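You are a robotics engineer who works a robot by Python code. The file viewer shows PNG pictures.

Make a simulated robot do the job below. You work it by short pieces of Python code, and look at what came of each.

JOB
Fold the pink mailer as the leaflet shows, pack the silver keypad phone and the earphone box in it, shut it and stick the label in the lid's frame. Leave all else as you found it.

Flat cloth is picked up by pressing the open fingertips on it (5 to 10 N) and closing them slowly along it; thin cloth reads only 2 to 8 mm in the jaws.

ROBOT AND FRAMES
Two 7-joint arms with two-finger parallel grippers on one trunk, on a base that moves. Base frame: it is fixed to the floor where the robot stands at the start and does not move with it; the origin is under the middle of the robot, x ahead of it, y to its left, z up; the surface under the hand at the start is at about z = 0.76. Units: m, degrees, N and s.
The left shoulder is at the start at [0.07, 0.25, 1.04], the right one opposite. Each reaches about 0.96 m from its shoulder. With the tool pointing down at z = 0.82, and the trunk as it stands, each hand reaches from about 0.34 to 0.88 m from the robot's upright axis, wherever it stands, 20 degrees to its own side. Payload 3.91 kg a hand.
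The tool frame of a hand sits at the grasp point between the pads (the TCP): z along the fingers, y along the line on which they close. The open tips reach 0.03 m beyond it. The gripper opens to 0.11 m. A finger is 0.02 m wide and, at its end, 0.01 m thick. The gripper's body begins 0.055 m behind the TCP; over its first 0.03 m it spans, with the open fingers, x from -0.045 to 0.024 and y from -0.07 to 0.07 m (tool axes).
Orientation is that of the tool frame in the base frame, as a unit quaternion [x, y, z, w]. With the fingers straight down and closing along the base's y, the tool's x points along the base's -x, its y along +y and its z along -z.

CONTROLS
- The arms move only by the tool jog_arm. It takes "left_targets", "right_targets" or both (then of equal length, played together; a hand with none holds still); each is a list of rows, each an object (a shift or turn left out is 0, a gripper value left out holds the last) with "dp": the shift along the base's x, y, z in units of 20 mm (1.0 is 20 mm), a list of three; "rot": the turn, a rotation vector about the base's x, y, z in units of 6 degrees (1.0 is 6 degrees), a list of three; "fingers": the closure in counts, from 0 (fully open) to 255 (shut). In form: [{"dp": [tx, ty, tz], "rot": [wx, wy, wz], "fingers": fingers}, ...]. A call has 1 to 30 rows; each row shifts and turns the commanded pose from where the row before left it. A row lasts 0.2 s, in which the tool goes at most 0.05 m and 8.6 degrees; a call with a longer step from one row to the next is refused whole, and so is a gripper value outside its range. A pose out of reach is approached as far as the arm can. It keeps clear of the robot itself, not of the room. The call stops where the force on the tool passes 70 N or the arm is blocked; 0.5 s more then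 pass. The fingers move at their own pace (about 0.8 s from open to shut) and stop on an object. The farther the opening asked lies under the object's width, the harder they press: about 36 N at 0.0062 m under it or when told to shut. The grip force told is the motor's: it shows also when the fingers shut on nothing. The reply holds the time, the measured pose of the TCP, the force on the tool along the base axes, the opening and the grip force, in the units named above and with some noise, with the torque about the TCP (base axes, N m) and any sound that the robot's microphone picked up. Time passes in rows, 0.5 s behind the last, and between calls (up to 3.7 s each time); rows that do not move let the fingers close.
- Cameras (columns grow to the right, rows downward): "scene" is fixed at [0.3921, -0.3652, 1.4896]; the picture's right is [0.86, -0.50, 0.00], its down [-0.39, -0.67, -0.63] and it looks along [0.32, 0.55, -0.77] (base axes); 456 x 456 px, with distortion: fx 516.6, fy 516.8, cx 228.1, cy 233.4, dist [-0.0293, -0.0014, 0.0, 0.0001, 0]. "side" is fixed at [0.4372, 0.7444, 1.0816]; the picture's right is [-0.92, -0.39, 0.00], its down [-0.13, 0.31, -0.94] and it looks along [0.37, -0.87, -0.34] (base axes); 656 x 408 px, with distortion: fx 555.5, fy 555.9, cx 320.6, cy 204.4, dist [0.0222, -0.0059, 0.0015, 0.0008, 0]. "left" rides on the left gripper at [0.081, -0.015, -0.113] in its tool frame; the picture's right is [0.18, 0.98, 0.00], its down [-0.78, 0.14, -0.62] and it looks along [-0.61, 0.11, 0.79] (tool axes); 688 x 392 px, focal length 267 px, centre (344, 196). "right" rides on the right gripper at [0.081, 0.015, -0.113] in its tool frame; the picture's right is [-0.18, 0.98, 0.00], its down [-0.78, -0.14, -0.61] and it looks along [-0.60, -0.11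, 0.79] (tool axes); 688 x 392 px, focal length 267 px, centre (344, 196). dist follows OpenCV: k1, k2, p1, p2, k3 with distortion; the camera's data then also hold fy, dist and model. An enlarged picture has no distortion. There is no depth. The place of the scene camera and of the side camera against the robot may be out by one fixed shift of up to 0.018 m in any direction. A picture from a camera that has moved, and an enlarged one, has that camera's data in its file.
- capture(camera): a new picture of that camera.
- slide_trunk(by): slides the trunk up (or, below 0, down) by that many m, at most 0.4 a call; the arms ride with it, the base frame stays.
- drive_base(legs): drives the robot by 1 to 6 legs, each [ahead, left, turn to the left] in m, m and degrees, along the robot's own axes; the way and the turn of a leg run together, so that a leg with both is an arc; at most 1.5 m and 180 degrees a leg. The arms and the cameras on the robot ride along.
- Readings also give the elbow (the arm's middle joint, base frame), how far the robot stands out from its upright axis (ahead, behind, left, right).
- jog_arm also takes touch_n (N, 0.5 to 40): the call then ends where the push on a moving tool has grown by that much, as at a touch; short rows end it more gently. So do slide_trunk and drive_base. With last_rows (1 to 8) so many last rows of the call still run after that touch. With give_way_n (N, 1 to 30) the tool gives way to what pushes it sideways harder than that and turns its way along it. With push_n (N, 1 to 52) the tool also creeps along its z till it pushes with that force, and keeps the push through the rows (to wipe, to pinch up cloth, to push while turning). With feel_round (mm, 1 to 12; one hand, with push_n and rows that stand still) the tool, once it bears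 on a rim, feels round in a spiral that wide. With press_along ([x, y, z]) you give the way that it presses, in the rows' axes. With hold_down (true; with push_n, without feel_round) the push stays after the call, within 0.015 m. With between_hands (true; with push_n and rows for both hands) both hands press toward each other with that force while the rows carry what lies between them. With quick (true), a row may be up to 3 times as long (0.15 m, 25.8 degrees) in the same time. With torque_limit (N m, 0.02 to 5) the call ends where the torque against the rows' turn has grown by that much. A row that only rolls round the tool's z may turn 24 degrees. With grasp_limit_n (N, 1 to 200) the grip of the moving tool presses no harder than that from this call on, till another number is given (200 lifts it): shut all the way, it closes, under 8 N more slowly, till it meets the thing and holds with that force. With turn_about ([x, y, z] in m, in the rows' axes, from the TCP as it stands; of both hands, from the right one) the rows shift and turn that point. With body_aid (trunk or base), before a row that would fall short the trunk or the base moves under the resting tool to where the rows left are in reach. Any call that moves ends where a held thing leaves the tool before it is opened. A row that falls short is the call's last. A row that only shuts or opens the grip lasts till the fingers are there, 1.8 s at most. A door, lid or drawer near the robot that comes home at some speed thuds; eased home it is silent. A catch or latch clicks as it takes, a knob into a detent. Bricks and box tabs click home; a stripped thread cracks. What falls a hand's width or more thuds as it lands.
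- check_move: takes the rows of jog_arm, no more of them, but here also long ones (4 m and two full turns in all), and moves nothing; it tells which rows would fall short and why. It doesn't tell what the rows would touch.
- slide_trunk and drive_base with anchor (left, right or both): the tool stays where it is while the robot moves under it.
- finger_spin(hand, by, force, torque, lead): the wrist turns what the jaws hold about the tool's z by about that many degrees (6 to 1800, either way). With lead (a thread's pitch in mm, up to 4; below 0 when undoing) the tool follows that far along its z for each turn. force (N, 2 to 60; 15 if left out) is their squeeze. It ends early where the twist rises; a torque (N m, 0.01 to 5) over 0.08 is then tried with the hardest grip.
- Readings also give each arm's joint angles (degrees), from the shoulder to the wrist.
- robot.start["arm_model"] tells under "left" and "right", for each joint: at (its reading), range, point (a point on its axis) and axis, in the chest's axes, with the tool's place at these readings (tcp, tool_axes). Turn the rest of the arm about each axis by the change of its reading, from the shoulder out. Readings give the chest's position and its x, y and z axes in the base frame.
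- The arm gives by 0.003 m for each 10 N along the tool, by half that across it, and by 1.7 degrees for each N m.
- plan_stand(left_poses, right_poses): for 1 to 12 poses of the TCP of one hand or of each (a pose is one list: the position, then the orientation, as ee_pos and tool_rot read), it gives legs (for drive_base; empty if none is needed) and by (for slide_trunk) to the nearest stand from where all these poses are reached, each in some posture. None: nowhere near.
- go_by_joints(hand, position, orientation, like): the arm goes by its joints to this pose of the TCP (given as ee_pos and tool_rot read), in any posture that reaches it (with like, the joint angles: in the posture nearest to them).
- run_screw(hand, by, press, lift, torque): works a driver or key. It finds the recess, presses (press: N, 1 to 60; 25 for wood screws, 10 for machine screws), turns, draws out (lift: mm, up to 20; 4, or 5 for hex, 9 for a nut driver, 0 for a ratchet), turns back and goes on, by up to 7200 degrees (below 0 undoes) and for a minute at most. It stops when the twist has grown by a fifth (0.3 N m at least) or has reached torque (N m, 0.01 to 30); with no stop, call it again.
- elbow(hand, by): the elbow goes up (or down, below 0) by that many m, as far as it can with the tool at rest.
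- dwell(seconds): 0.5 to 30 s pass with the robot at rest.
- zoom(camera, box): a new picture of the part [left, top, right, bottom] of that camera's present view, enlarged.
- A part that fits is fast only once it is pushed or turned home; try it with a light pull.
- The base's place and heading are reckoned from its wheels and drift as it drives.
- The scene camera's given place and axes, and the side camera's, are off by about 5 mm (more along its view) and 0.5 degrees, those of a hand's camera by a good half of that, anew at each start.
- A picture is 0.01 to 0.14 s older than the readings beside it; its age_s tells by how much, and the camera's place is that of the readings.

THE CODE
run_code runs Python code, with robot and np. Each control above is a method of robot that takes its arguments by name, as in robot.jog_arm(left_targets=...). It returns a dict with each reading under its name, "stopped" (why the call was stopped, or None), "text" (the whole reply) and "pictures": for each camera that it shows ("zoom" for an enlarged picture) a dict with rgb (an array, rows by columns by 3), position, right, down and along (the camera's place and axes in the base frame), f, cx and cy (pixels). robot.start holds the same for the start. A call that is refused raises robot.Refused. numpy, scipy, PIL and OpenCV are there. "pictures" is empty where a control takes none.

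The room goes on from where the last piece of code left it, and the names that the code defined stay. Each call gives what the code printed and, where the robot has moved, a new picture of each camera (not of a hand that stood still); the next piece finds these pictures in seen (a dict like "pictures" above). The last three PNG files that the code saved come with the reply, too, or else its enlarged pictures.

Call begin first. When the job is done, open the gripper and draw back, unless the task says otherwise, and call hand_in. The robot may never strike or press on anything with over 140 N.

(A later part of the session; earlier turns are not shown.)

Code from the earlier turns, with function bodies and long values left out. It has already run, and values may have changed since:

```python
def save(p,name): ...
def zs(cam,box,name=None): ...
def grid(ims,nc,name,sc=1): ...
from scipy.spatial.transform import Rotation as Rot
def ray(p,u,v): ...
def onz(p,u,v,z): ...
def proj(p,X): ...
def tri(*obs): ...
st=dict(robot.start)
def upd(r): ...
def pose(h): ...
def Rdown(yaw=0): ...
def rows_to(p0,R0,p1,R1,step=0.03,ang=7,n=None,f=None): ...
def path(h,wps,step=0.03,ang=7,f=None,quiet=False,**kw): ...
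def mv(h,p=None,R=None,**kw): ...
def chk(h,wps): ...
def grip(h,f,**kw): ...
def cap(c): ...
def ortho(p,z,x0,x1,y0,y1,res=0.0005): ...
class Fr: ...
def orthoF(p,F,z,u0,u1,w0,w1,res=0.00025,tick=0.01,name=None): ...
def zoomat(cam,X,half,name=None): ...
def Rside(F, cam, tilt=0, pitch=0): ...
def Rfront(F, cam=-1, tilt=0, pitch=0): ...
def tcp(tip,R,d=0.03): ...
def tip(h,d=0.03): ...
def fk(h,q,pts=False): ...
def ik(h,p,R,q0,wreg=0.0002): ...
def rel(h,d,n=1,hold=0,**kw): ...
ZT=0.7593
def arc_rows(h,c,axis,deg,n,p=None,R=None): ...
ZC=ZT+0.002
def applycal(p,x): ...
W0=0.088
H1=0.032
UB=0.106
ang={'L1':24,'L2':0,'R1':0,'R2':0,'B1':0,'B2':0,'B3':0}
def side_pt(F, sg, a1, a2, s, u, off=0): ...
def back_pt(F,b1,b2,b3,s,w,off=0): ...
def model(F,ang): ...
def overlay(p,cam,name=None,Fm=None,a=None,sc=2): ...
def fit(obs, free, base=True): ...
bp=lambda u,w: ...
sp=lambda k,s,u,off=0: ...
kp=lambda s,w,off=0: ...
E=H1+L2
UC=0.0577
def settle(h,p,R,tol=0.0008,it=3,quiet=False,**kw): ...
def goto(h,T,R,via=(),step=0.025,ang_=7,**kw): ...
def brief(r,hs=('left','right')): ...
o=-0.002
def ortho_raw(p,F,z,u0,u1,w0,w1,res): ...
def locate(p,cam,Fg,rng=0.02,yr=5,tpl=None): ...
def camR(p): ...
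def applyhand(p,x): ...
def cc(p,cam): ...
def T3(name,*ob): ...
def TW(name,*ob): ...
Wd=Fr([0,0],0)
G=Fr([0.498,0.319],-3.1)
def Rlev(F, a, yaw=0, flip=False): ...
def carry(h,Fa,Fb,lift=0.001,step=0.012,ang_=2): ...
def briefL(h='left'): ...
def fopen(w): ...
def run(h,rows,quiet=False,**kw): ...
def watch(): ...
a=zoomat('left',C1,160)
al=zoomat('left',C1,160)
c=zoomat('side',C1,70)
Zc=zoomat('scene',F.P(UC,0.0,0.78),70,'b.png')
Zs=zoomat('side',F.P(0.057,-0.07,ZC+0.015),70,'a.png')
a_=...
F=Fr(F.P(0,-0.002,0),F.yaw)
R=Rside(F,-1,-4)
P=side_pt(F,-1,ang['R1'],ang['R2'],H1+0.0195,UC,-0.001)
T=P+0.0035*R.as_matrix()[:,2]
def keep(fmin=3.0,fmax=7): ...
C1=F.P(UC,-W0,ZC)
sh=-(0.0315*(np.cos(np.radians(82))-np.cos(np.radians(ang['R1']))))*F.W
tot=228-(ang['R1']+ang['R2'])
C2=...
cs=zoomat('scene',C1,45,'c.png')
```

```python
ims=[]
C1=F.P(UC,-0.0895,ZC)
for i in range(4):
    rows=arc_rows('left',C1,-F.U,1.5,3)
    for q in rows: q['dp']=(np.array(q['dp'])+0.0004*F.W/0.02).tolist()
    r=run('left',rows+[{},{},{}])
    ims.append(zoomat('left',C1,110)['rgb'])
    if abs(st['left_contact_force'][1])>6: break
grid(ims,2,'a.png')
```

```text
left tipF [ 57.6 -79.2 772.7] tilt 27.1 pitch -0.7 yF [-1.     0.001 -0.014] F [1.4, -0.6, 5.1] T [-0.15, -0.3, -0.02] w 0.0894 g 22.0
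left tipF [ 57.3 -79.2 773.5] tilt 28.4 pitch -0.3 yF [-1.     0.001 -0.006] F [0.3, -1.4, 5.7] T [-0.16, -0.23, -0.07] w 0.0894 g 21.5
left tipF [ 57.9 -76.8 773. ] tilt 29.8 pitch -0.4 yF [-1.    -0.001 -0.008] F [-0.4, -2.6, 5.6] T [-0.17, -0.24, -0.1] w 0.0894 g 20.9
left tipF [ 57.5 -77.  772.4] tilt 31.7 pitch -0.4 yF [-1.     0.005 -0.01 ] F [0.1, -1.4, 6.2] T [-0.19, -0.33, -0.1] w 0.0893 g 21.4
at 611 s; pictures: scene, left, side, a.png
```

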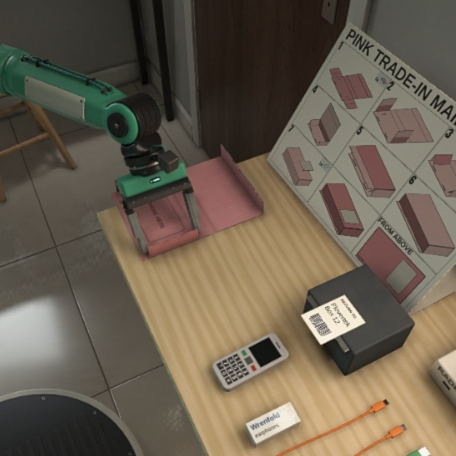

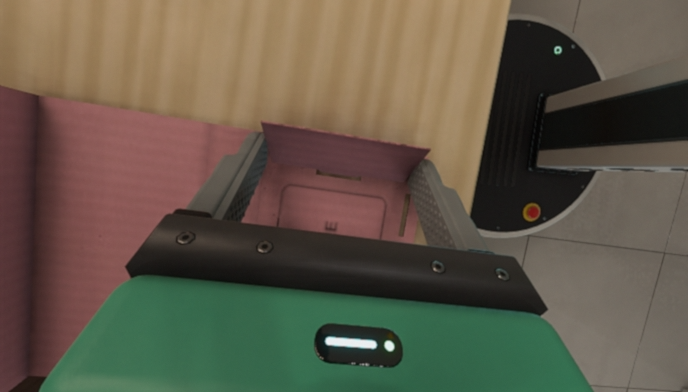

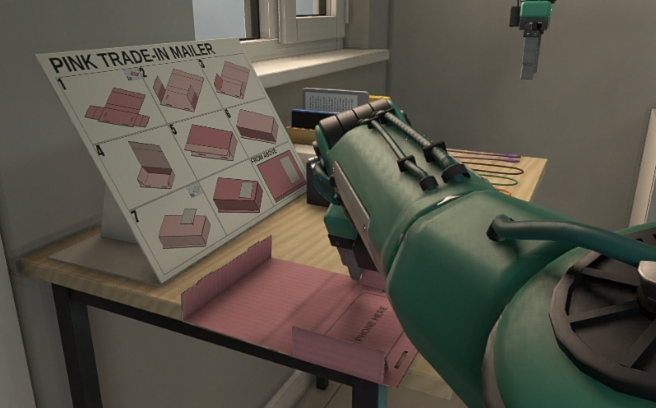

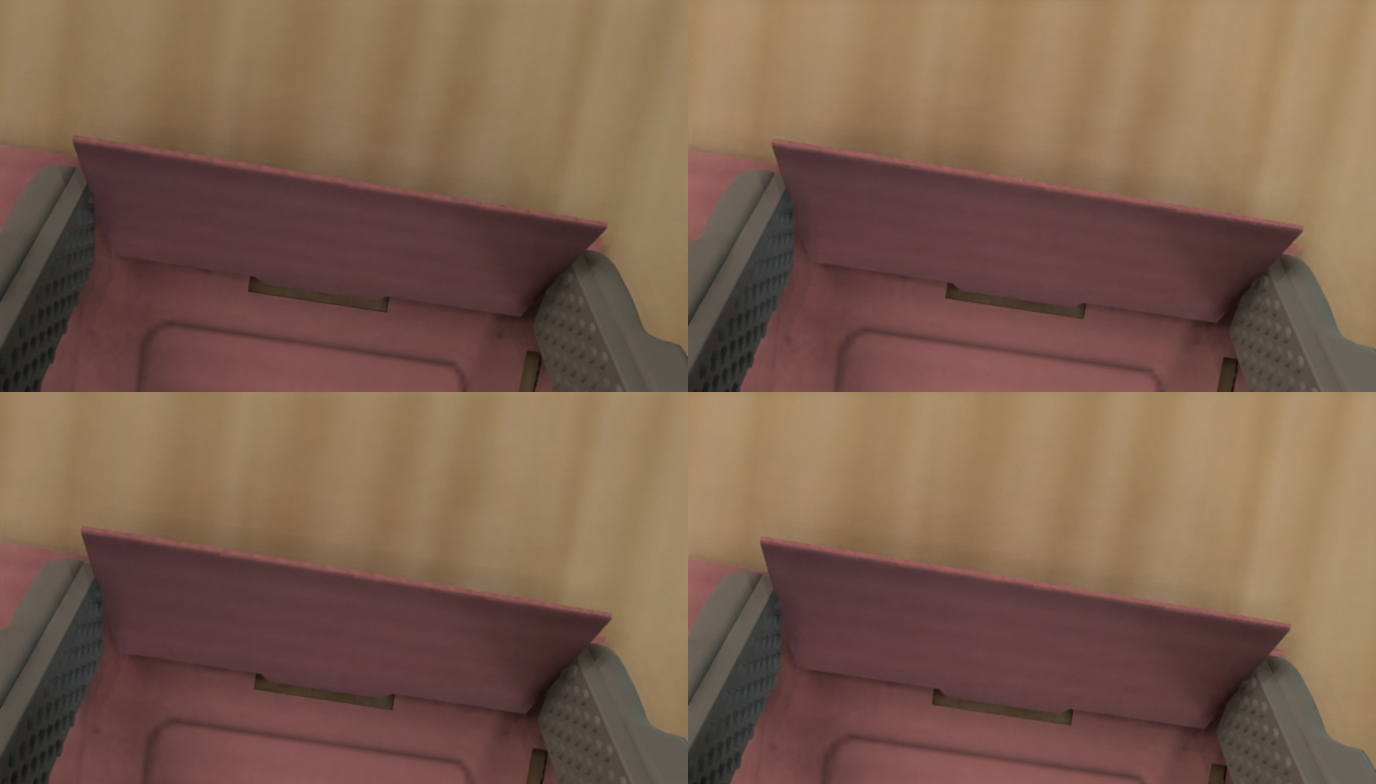

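```python
run('left',arc_rows('left',C1,-F.U,-2.5,3)+[{}])
rel('left',[0,0,0.0012],hold=3)
rel('left',-0.008*F.W,n=6,hold=3)
ims=[zoomat('left',C1,120)['rgb']]
grip('left',0); ims.append(zoomat('left',C1,120)['rgb'])
grid(ims,2,'c.png')
goto('left',F.P(UC,-0.05,0.86),Rside(F,-1,20),it=0,quiet=True)
goto('left',F.P(UC-0.02,0.10,0.95),Rside(F,-1,25),it=0)
Zc=zoomat('scene',F.P(UC,0.0,0.78),70,'b.png'); F=locate(Zc,'scene',F); F=Fr(F.P(0.0,-0.003,0),F.yaw-0.2)
Zs=zoomat('side',F.P(0.057,-0.07,ZC+0.015),55,'a.png')
for u in (0,0.123,0.2): print(u,G.inv(F.P(u,W0,0))*1000)
```

```text
left tipF [ 58.  -75.1 772.4] tilt 29.1 pitch -0.5 yF [-1.    -0.001 -0.009] F [1.3, 0.1, 4.3] T [-0.16, -0.25, 0.04] w 0.0893 g 21.4
left tipF [ 57.9 -75.1 772.4] tilt 29.1 pitch -0.5 yF [-1.    -0.001 -0.009] F [0.1, 0.1, 3.5] T [-0.1, -0.2, 0.04] w 0.0893 g 21.3
left tipF [ 57.5 -83.2 772.7] tilt 28.9 pitch -0.4 yF [-1.    -0.007 -0.004] F [1.3, 1.2, 4.1] T [-0.06, -0.19, 0.07] w 0.0893 g 21.6
left tipF [ 57.1 -83.2 772.2] tilt 28.8 pitch -0.1 yF [-1.    -0.003 -0.001] F [-0.5, 0.5, -0.1] T [-0.03, -0.02, -0.02] w 0.1099 g 0.0
left tipF [ 38.1 102.4 950.6] tilt 25.0 pitch 0.1 yF [-1.     0.004 -0.   ] F [0.1, -0.1, 0.6] T [-0.05, 0.0, -0.02] w 0.1099 g 0.0
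locate scene score 0.91 d [ 0.8 -0.8] yaw -4.0
0 [39.5532 23.3481  0.    ]
0.123 [162.5305  20.9868   0.    ]
0.2 [239.5163  19.5086   0.    ]
at 619 s; pictures: scene, left, side, c.png, b.png, a.png
```

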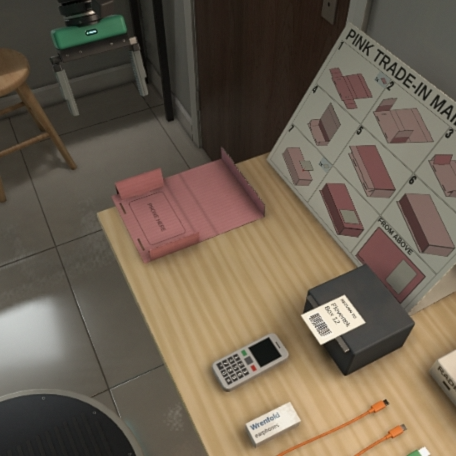

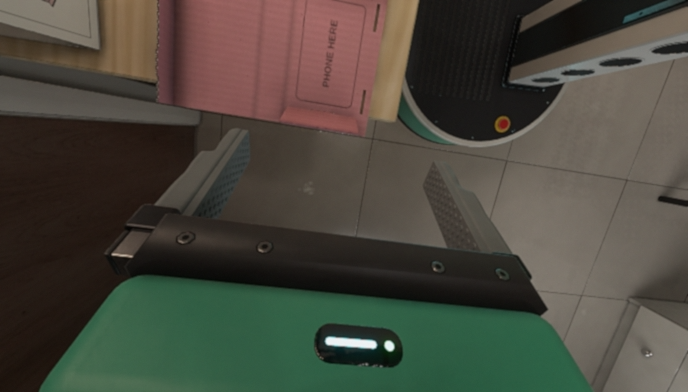

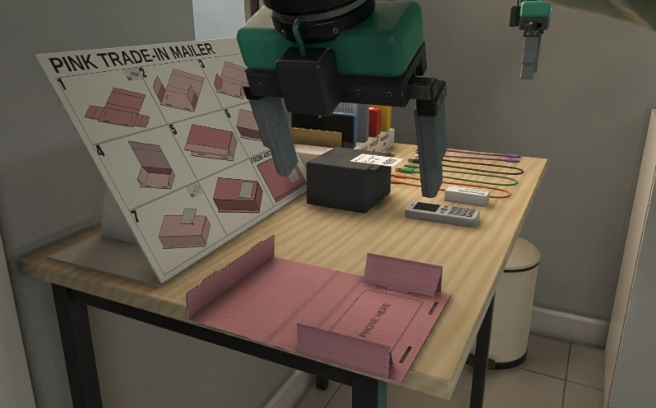

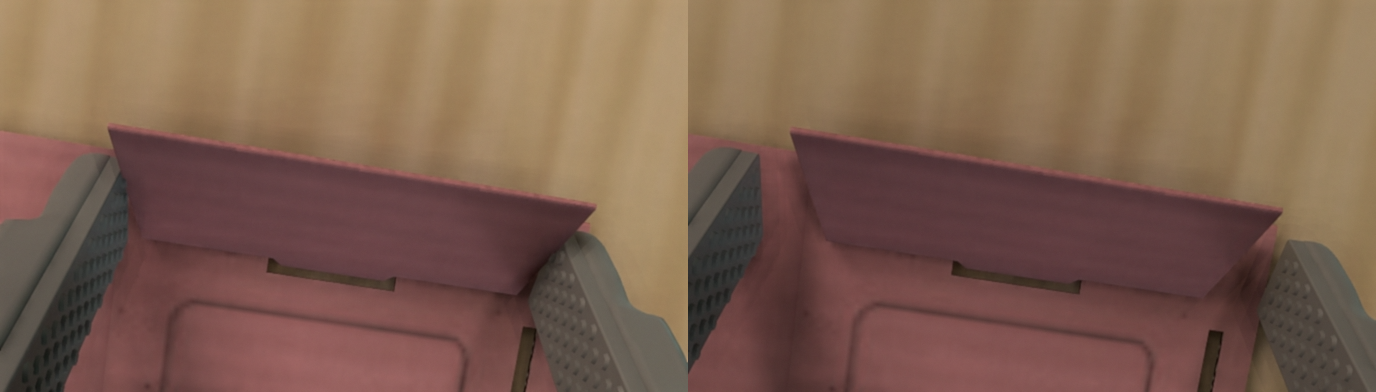

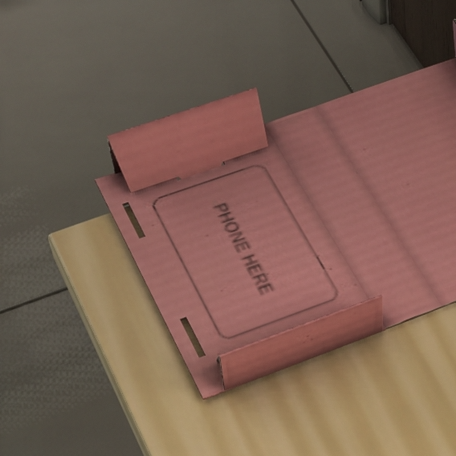

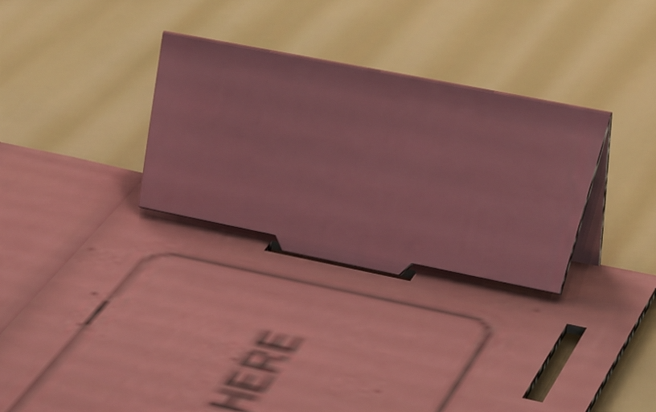

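```python
goto('left',F.P(UC,0.10,0.94),Rfront(F),it=0,quiet=True)
goto('left',F.P(0.12,0.2,0.91),Rside(F,1,0),it=0,quiet=True)
R=Rlev(F,0,flip=True)
grip('left',fopen(0.026),quiet=True)
SP=0.034
goto('left',F.P(UB+SP,0.17,0.84),R,it=0,quiet=True)
goto('left',F.P(UB+SP,0.108,ZC-0.0003),R,quiet=True); briefL()
T=F.P(UB+SP,0.072,ZC-0.0003)
r=mv('left',tcp(T,R),R,step=0.004,touch_n=4,quiet=True); assert not r['stopped']
settle('left',tcp(T,R),R,quiet=True,it=2); briefL()
def tabs(): return zoomat('scene',F.P(0.085,0.0,ZC+0.015),62)['rgb']
ims=[tabs()]
grip('left',255,grasp_limit_n=30,quiet=True); run('left',[{},{},{}],quiet=True); briefL(); ims.append(tabs())
CB=F.P(UB,0.07,ZC+0.001)
run('left',arc_rows('left',CB,-F.W,25,10)+[{},{},{}],quiet=True); briefL(); ims.append(tabs())
grid(ims,3,'a.png')
```

```text
left tipF [140.2 108.   -0.6] z [ 0.003 -1.     0.004] a -0.3 F [-0.6, -0.6, -0.3] T [0.0, -0.02, 0.0] w 0.0259 g 0.0 [30.5, 44.5, -39.4, 60.5, 145.6, -91.1, -17.1] [0.3425, 0.572, 0.8809]
left tipF [142.   72.1  -0.9] z [ 0.001 -1.     0.01 ] a 0.1 F [0.0, 0.2, 0.3] T [-0.02, -0.02, -0.01] w 0.0259 g 0.0 [29.2, 43.1, -39.0, 64.7, 144.5, -86.9, -16.0] [0.3429, 0.5598, 0.8701]
left tipF [141.7  72.   -0.8] z [ 0.001 -1.     0.007] a -0.1 F [0.7, 0.1, 1.2] T [-0.05, 0.02, 0.01] w 0.0012 g 36.1 [29.1, 43.1, -39.0, 64.8, 144.5, -86.8, -15.8] [0.3429, 0.5598, 0.8701]
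left tipF [138.9  71.4  15.4] z [-0.003 -1.     0.004] a 24.7 F [0.0, 0.5, 1.7] T [-0.03, 0.25, 0.01] w 0.0013 g 36.3 [27.4, 42.9, -34.4, 67.6, 141.8, -87.1, -37.0] [0.3341, 0.5624, 0.8681]
at 643 s; pictures: scene, left, side, a.png
```

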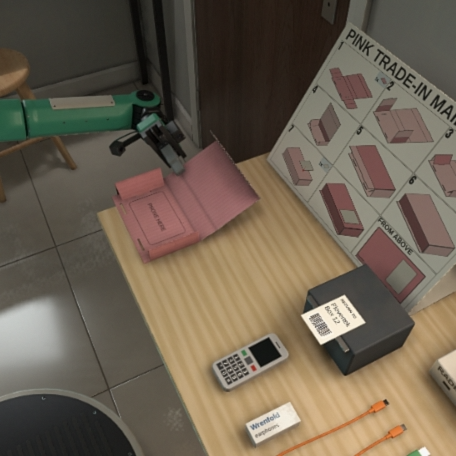

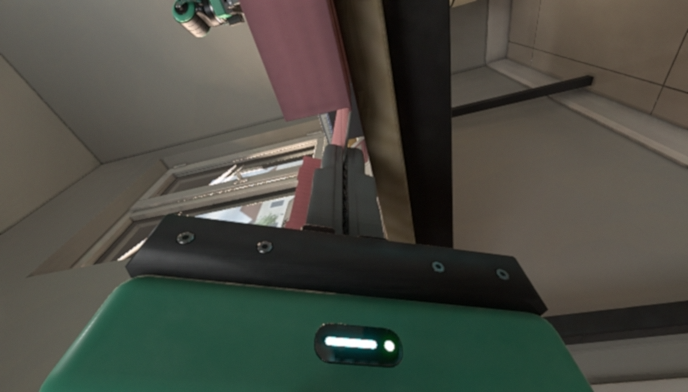

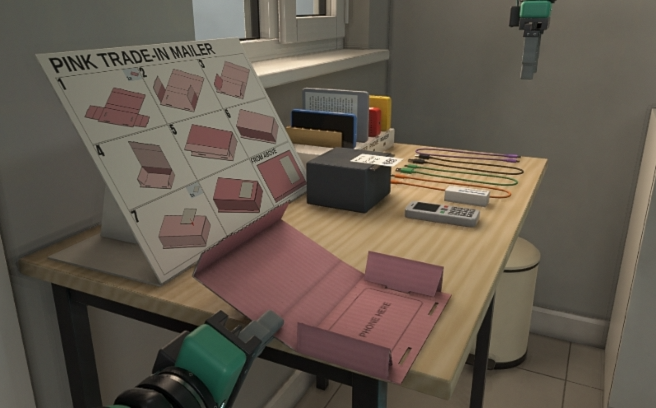

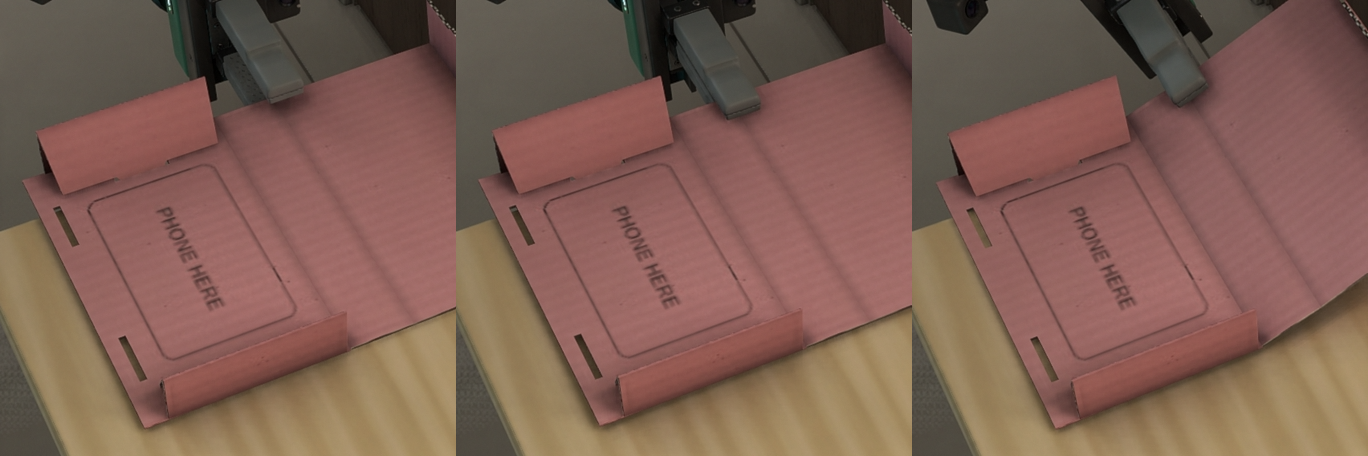

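```python
ims=[]
for d in (25,24):
    run('left',arc_rows('left',CB,-F.W,d,10)+[{},{},{}],quiet=True); briefL(); ims.append(tabs())
grid(ims,3,'a.png'); zoomat('side',F.P(0.09,0.05,ZC+0.03),110,'b.png');
```

```text
left tipF [130.4  71.7  28. ] z [ 0.001 -1.     0.002] a 49.7 F [1.1, -1.3, 2.0] T [-0.05, 0.22, 0.05] w 0.0014 g 36.4 [24.1, 42.8, -28.9, 71.5, 139.1, -87.1, -58.8] [0.3182, 0.5636, 0.8614]
left tipF [117.8  71.3  34.2] z [-0.008 -1.    -0.001] a 73.8 F [-0.1, -0.6, 2.3] T [-0.04, 0.2, 0.0] w 0.0014 g 36.0 [20.6, 41.5, -22.7, 74.6, 135.5, -88.6, -79.8] [0.3034, 0.5589, 0.8487]
at 648 s; pictures: scene, left, side, a.png, b.png
```

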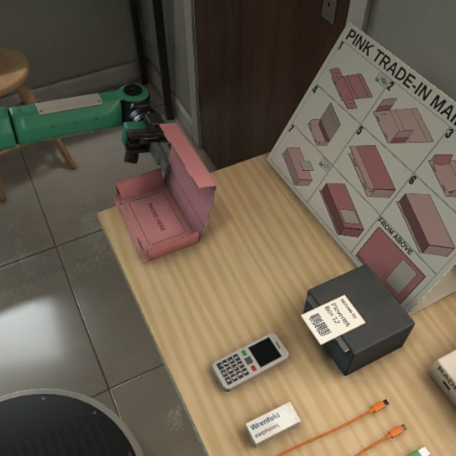

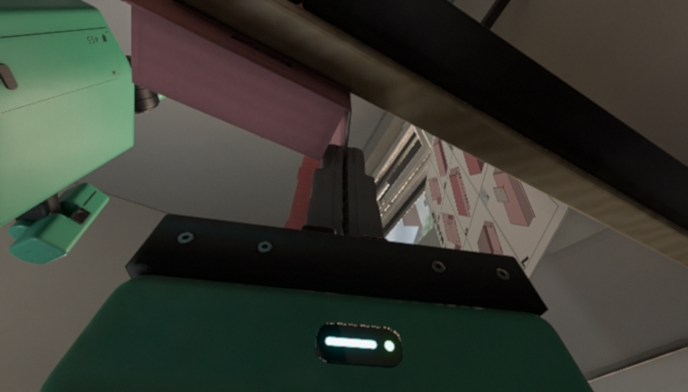

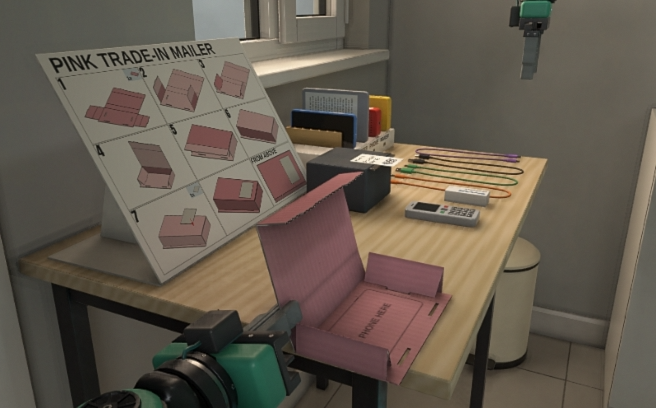

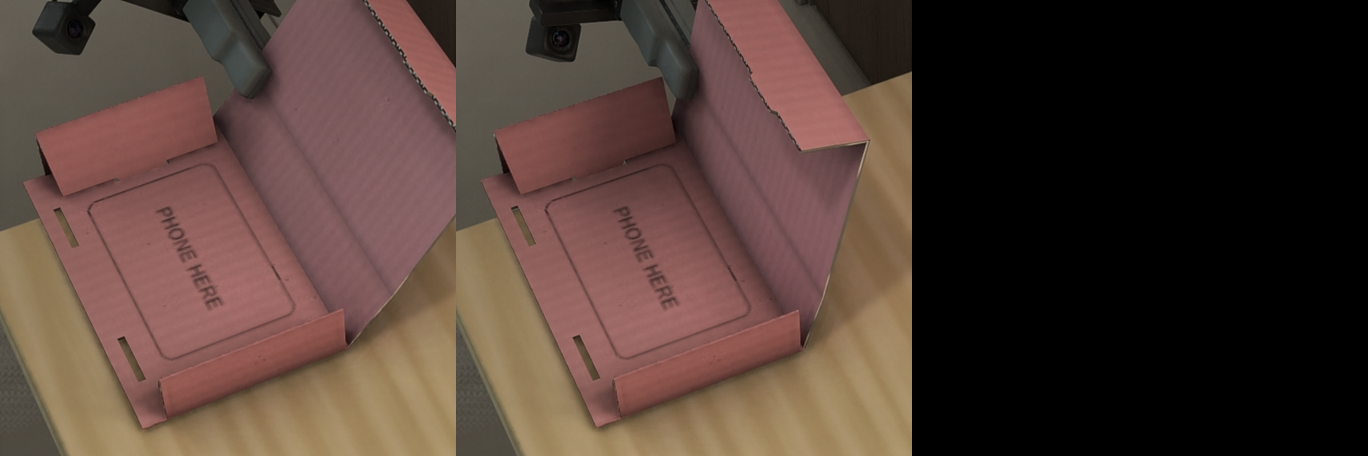

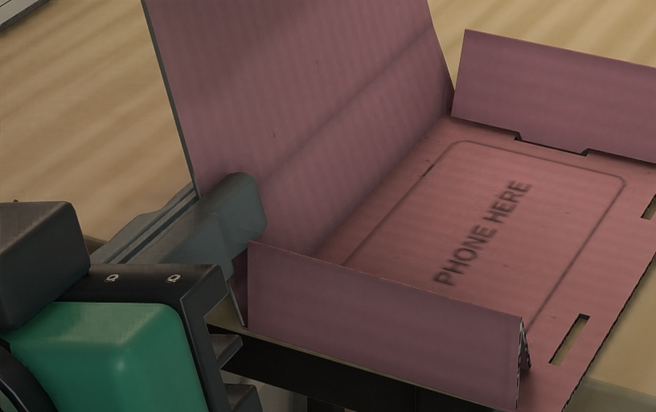

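```python
r=upd(robot.dwell(seconds=2))
run('left',arc_rows('left',CB,-F.W,-26,10)+[{},{},{}],quiet=True); briefL()
Rr=Rot.from_euler('y',15,degrees=True)*Rdown(-3)
mv('right',[0.60,-0.12,0.93],Rr,quiet=True); settle('right',np.array([0.60,-0.12,0.93]),Rr); print(st['right_joint angles'],st['right_elbow'])
PR=zoomat('right',[0.585,-0.12,0.775],170,'b.png')
a=orthoF(PR,Wd,ZT+0.0155,0.51,0.67,-0.21,-0.03,res=0.00025)
b=orthoF(PR,Wd,ZT+0.020,0.51,0.67,-0.21,-0.12,res=0.00025)
grid([a,b],2,'a.png')
```

```text
left tipF [129.9  72.1  27.4] z [-0.007 -1.     0.006] a 47.8 F [0.7, -0.5, 4.1] T [-0.1, 0.09, -0.03] w 0.0011 g 36.0 [24.3, 42.2, -28.4, 70.9, 138.8, -88.0, -56.8] [0.3201, 0.5616, 0.8583]
right tipF [  86.8 -366.4  900.8] tilt 1.3 pitch 15.2 yF [-0.019  1.    -0.017] F [-0.5, -0.4, 1.0] T [0.0, -0.05, -0.05] w 0.1099 g 0.1
[80.0, 41.6, -79.5, 110.0, -81.6, 101.9, -107.3] [0.4845, -0.4511, 1.0783]
at 656 s; pictures: scene, right, left, side, b.png, a.png
```

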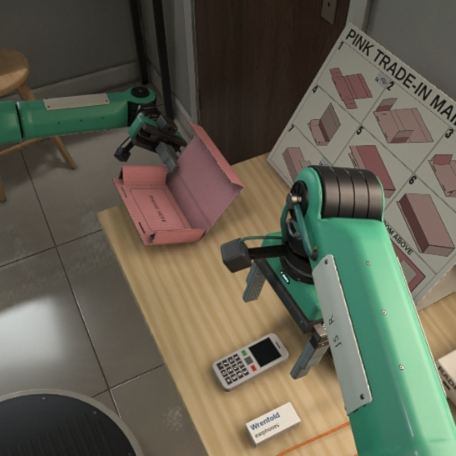

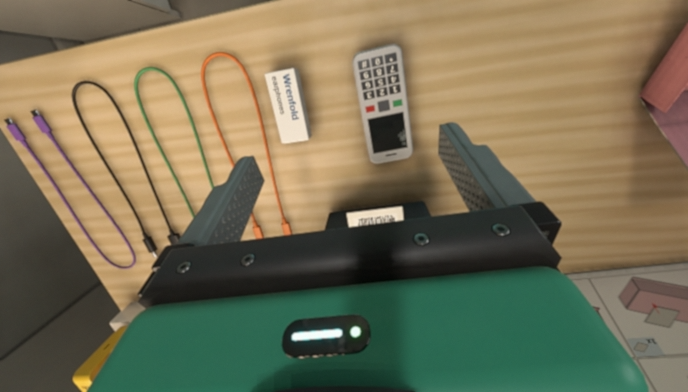

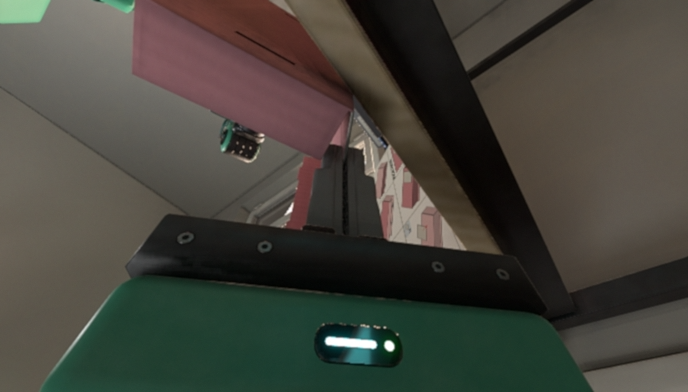

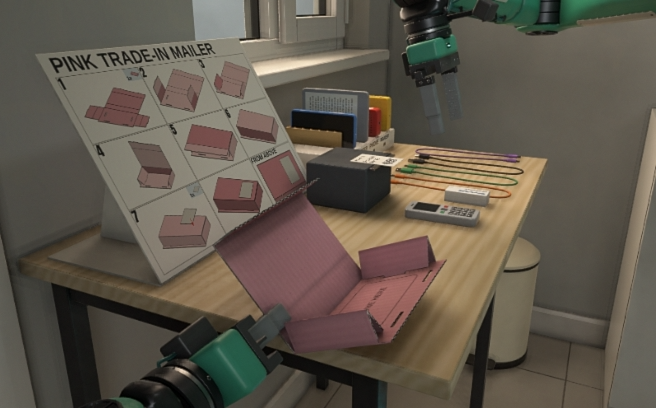

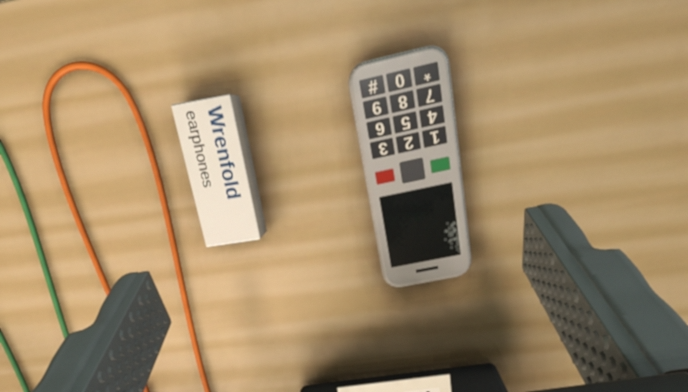

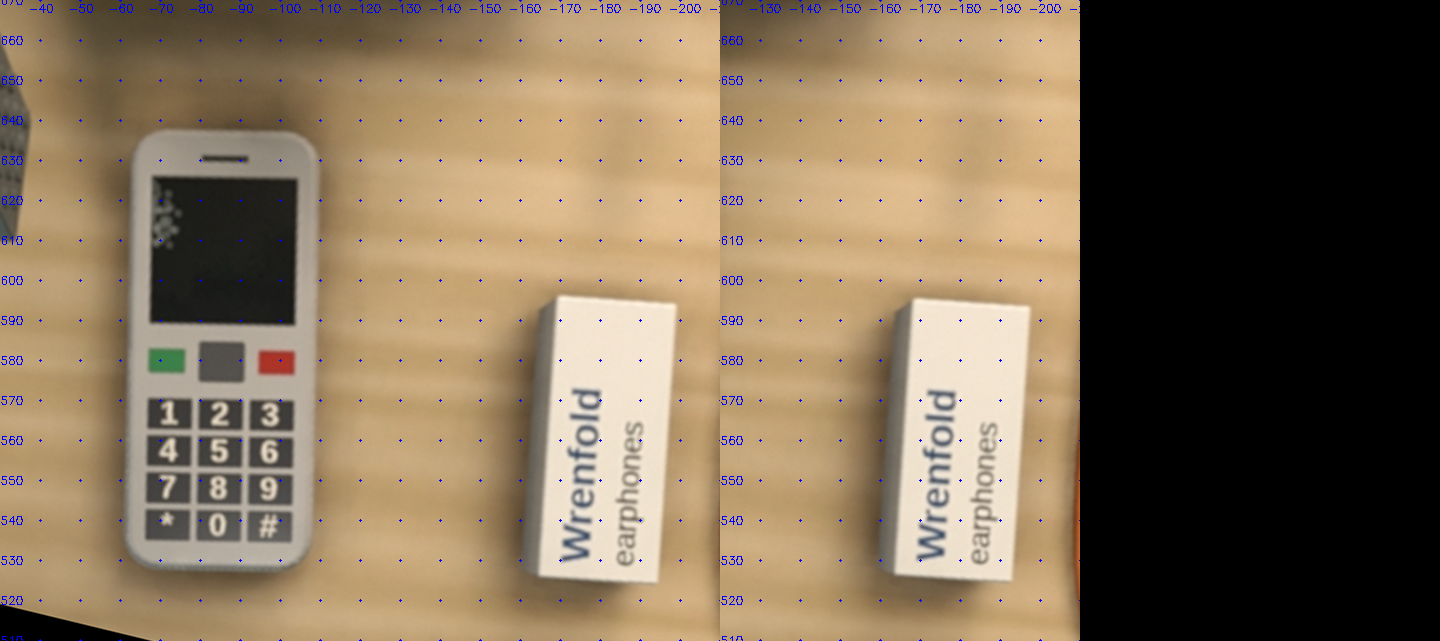

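```python
run('left',arc_rows('left',CB,-F.W,16,8)+[{},{},{}],quiet=True); briefL()
Zs=zoomat('side',F.P(0.07,0.0,ZC+0.03),110,'b.png'); Zc=zoomat('scene',F.P(UC,0.0,0.78),70,'a.png'); Fq=locate(Zc,'scene',F)
```

```text
left tipF [121.9  71.3  31. ] z [-0.009 -1.     0.001] a 63.8 F [0.1, 0.8, 2.6] T [-0.12, 0.06, -0.03] w 0.0011 g 35.2 [22.0, 42.3, -25.3, 73.7, 137.2, -87.9, -71.1] [0.307, 0.5607, 0.8558]
locate scene score 0.53 d [ 2.1 10. ] yaw -4.6
at 658 s; pictures: scene, left, side, b.png, a.png
```

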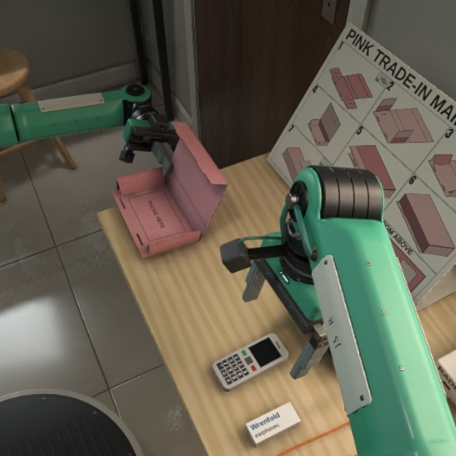

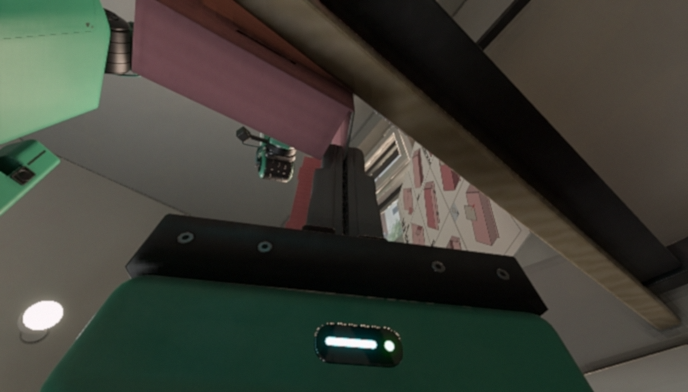

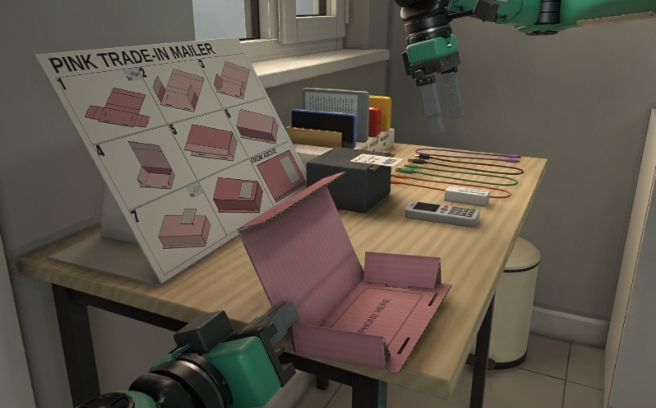

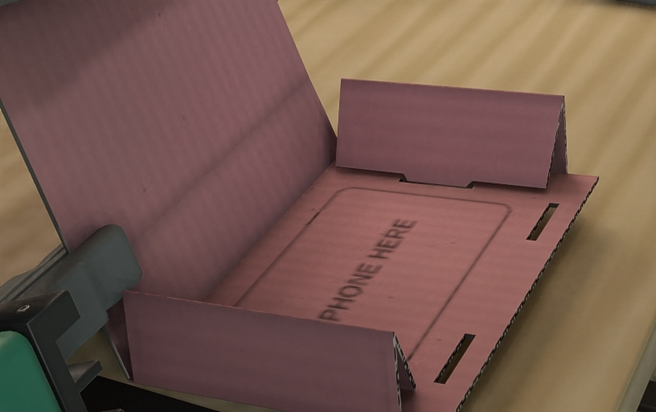

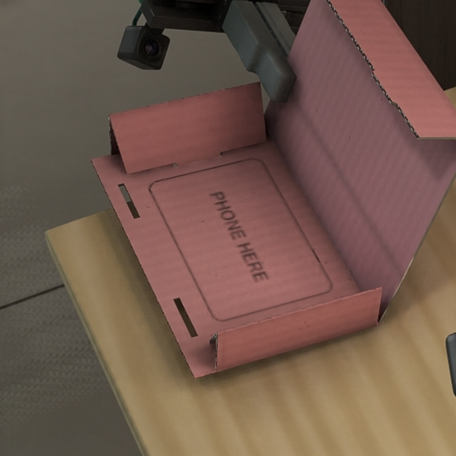

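```python
run('left',arc_rows('left',CB,-F.W,7,5)+[{},{},{}],quiet=True); briefL()
a=zoomat('side',F.P(0.10,0.07,ZC+0.025),55); al=zoomat('left',F.P(0.11,0.085,ZC+0.025),90)
nrm=np.sin(np.radians(71))*F.U-np.cos(np.radians(71))*F.Z
rows=[{'dp':(0.001*nrm/0.02).tolist(),'fingers':fopen(0.008)} for i in range(3)]+[{},{},{}]
run('left',rows,quiet=True); briefL()
b=zoomat('side',F.P(0.10,0.07,ZC+0.025),55); bl=zoomat('left',F.P(0.11,0.085,ZC+0.025),90)
grid([a['rgb'],al['rgb'],b['rgb'],bl['rgb']],2,'a.png')
```

```text
left tipF [118.6  74.2  32.7] z [-0.001 -1.     0.006] a 70.8 F [0.2, 0.6, 4.3] T [-0.11, 0.07, 0.04] w 0.0011 g 36.3 [20.7, 41.9, -23.3, 74.5, 136.4, -88.3, -77.3] [0.302, 0.5581, 0.8501]
left tipF [120.6  72.7  33. ] z [-0.005 -1.     0.003] a 70.8 F [-0.2, -0.3, -0.4] T [0.0, 0.01, 0.01] w 0.0082 g 0.0 [21.2, 41.6, -23.5, 73.9, 136.0, -88.5, -77.4] [0.3077, 0.5576, 0.8493]
at 662 s; pictures: scene, left, side, a.png
```

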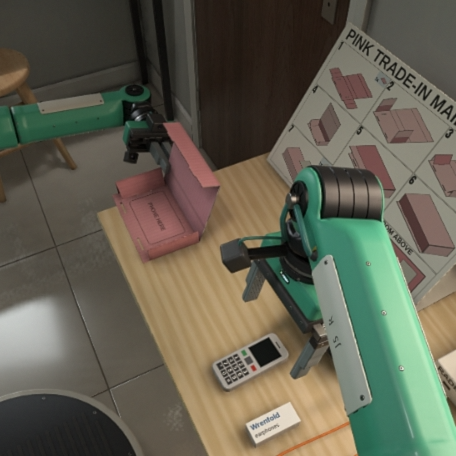

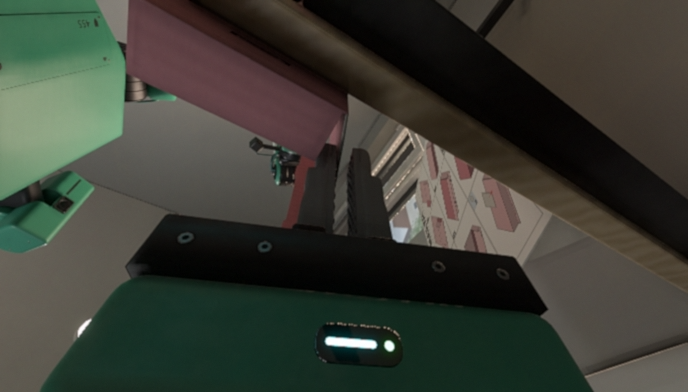

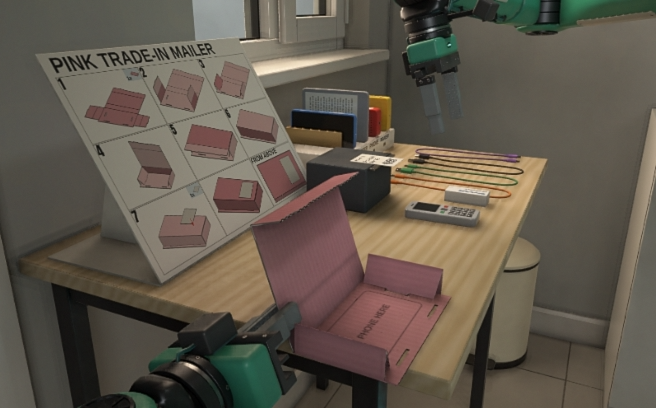

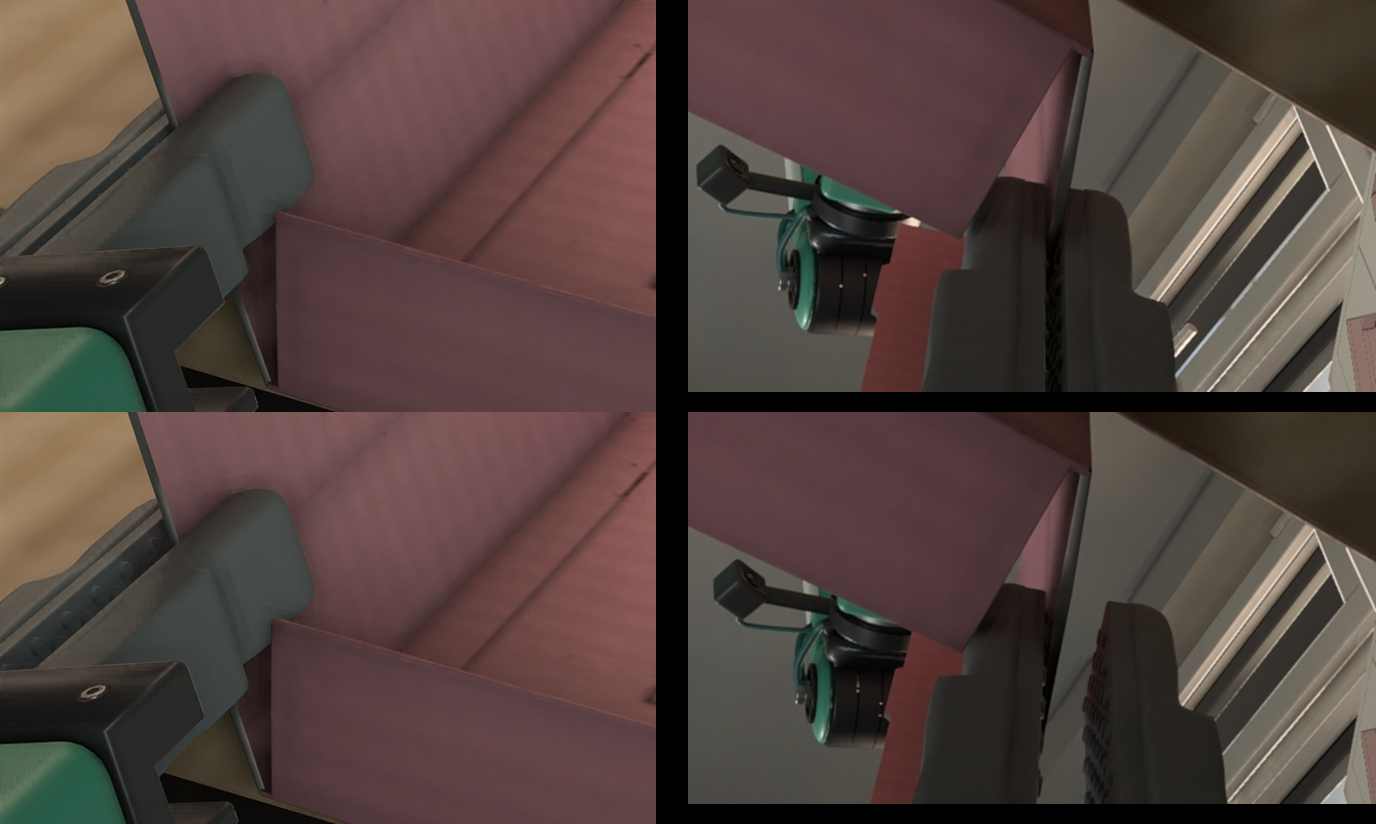

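```python
Zc=zoomat('scene',F.P(UC,0.0,0.78),70); Fq=locate(Zc,'scene',F)
rel('left',0.004*F.W,n=4,hold=3,quiet=True); briefL()
Zc2=zoomat('scene',F.P(UC,0.0,0.78),70); Fq2=locate(Zc2,'scene',F)
b=zoomat('side',F.P(0.10,0.07,ZC+0.025),55); bl=zoomat('left',F.P(0.11,0.085,ZC+0.025),90)
grid([Zc['rgb'],Zc2['rgb'],b['rgb'],bl['rgb']],2,'a.png')
```

```text
locate scene score 0.95 d [0.5 5.2] yaw -5.0
left tipF [121.8  76.6  33. ] z [-0.005 -1.     0.003] a 70.8 F [0.1, 0.4, 0.9] T [0.05, -0.02, -0.03] w 0.0082 g 0.0 [21.3, 41.7, -23.3, 73.5, 136.1, -88.9, -77.4] [0.3065, 0.5613, 0.8492]
locate scene score 0.95 d [0.5 5.2] yaw -5.0
at 664 s; pictures: scene, left, side, a.png
```

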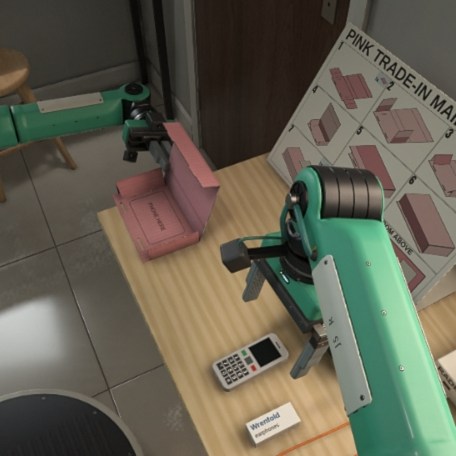

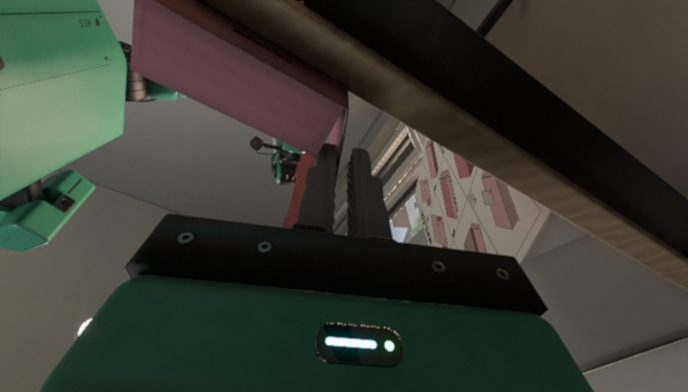

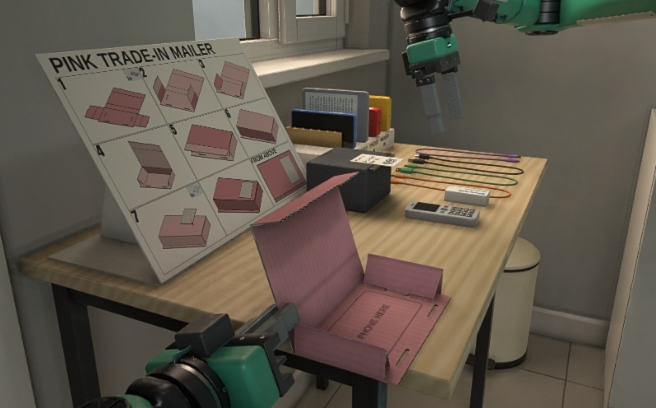

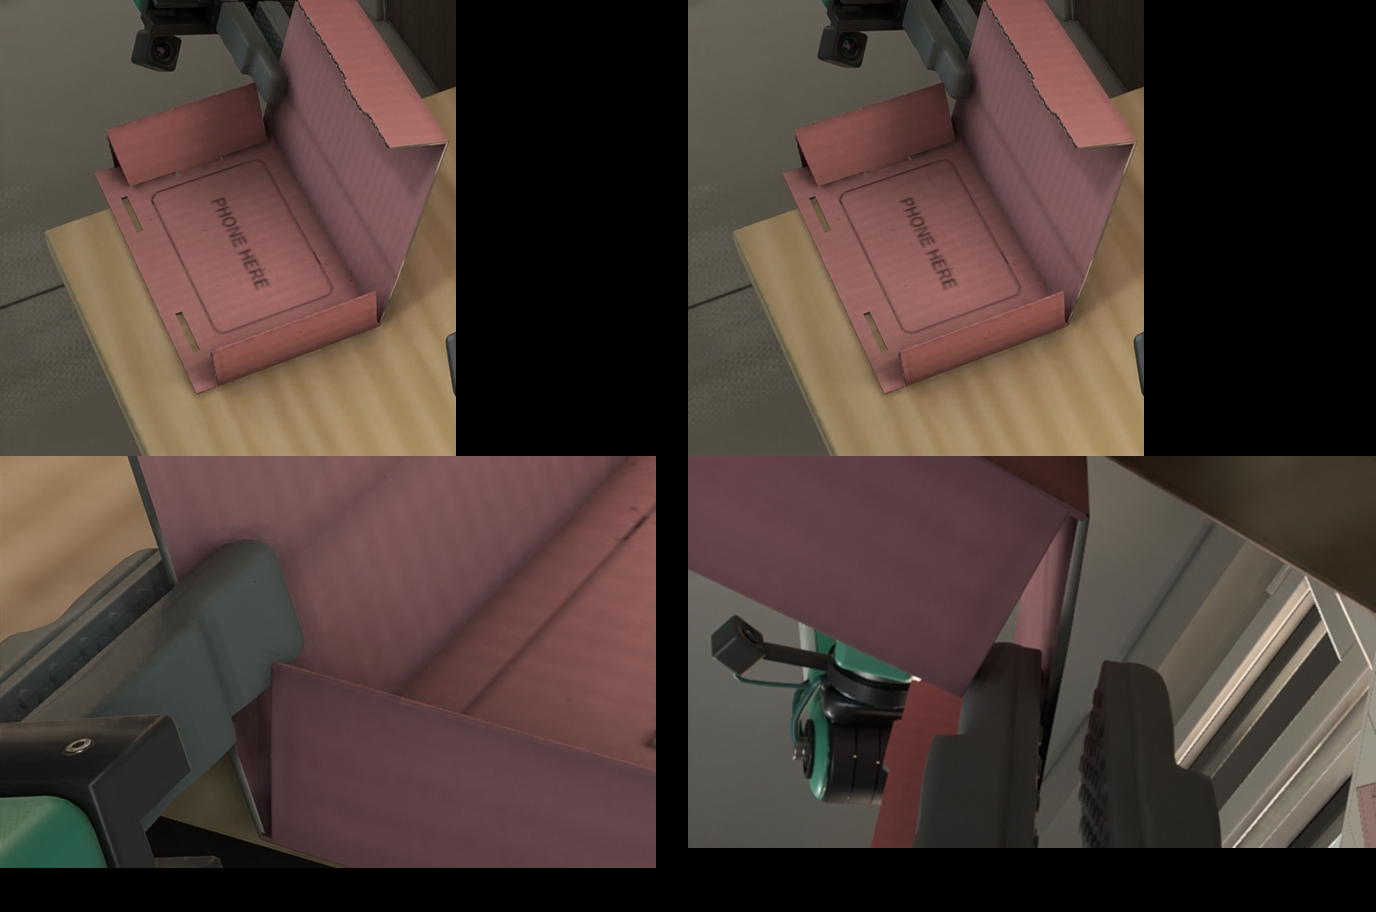

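```python
rel('left',0.025*F.W,n=10,hold=1,quiet=True)
rel('left',0.05*F.W+np.array([0,0,0.0]),n=4,hold=1,quiet=True); briefL()
Zc=zoomat('scene',F.P(0.07,0.0,0.81),85,'b.png'); F=locate(Zc,'scene',F); F=Fr(F.P(0.0,-0.003,0),F.yaw-0.2)
Zs=zoomat('side',F.P(0.08,0.0,ZC+0.06),170,'a.png')
ang.update(B1=71,B2=0,B3=90,R1=90,R2=147)
overlay(Zs,'side','a.png');
```

```text
left tipF [121.1 150.3  32.4] z [-0.004 -1.     0.002] a 70.7 F [0.3, 0.5, -0.1] T [0.0, 0.04, 0.01] w 0.0082 g 0.1 [24.6, 44.3, -22.5, 63.5, 138.0, -98.1, -80.5] [0.3181, 0.5732, 0.8684]
locate scene score 0.96 d [0.5 5.2] yaw -5.0
at 667 s; pictures: scene, left, side, b.png, a.png
```

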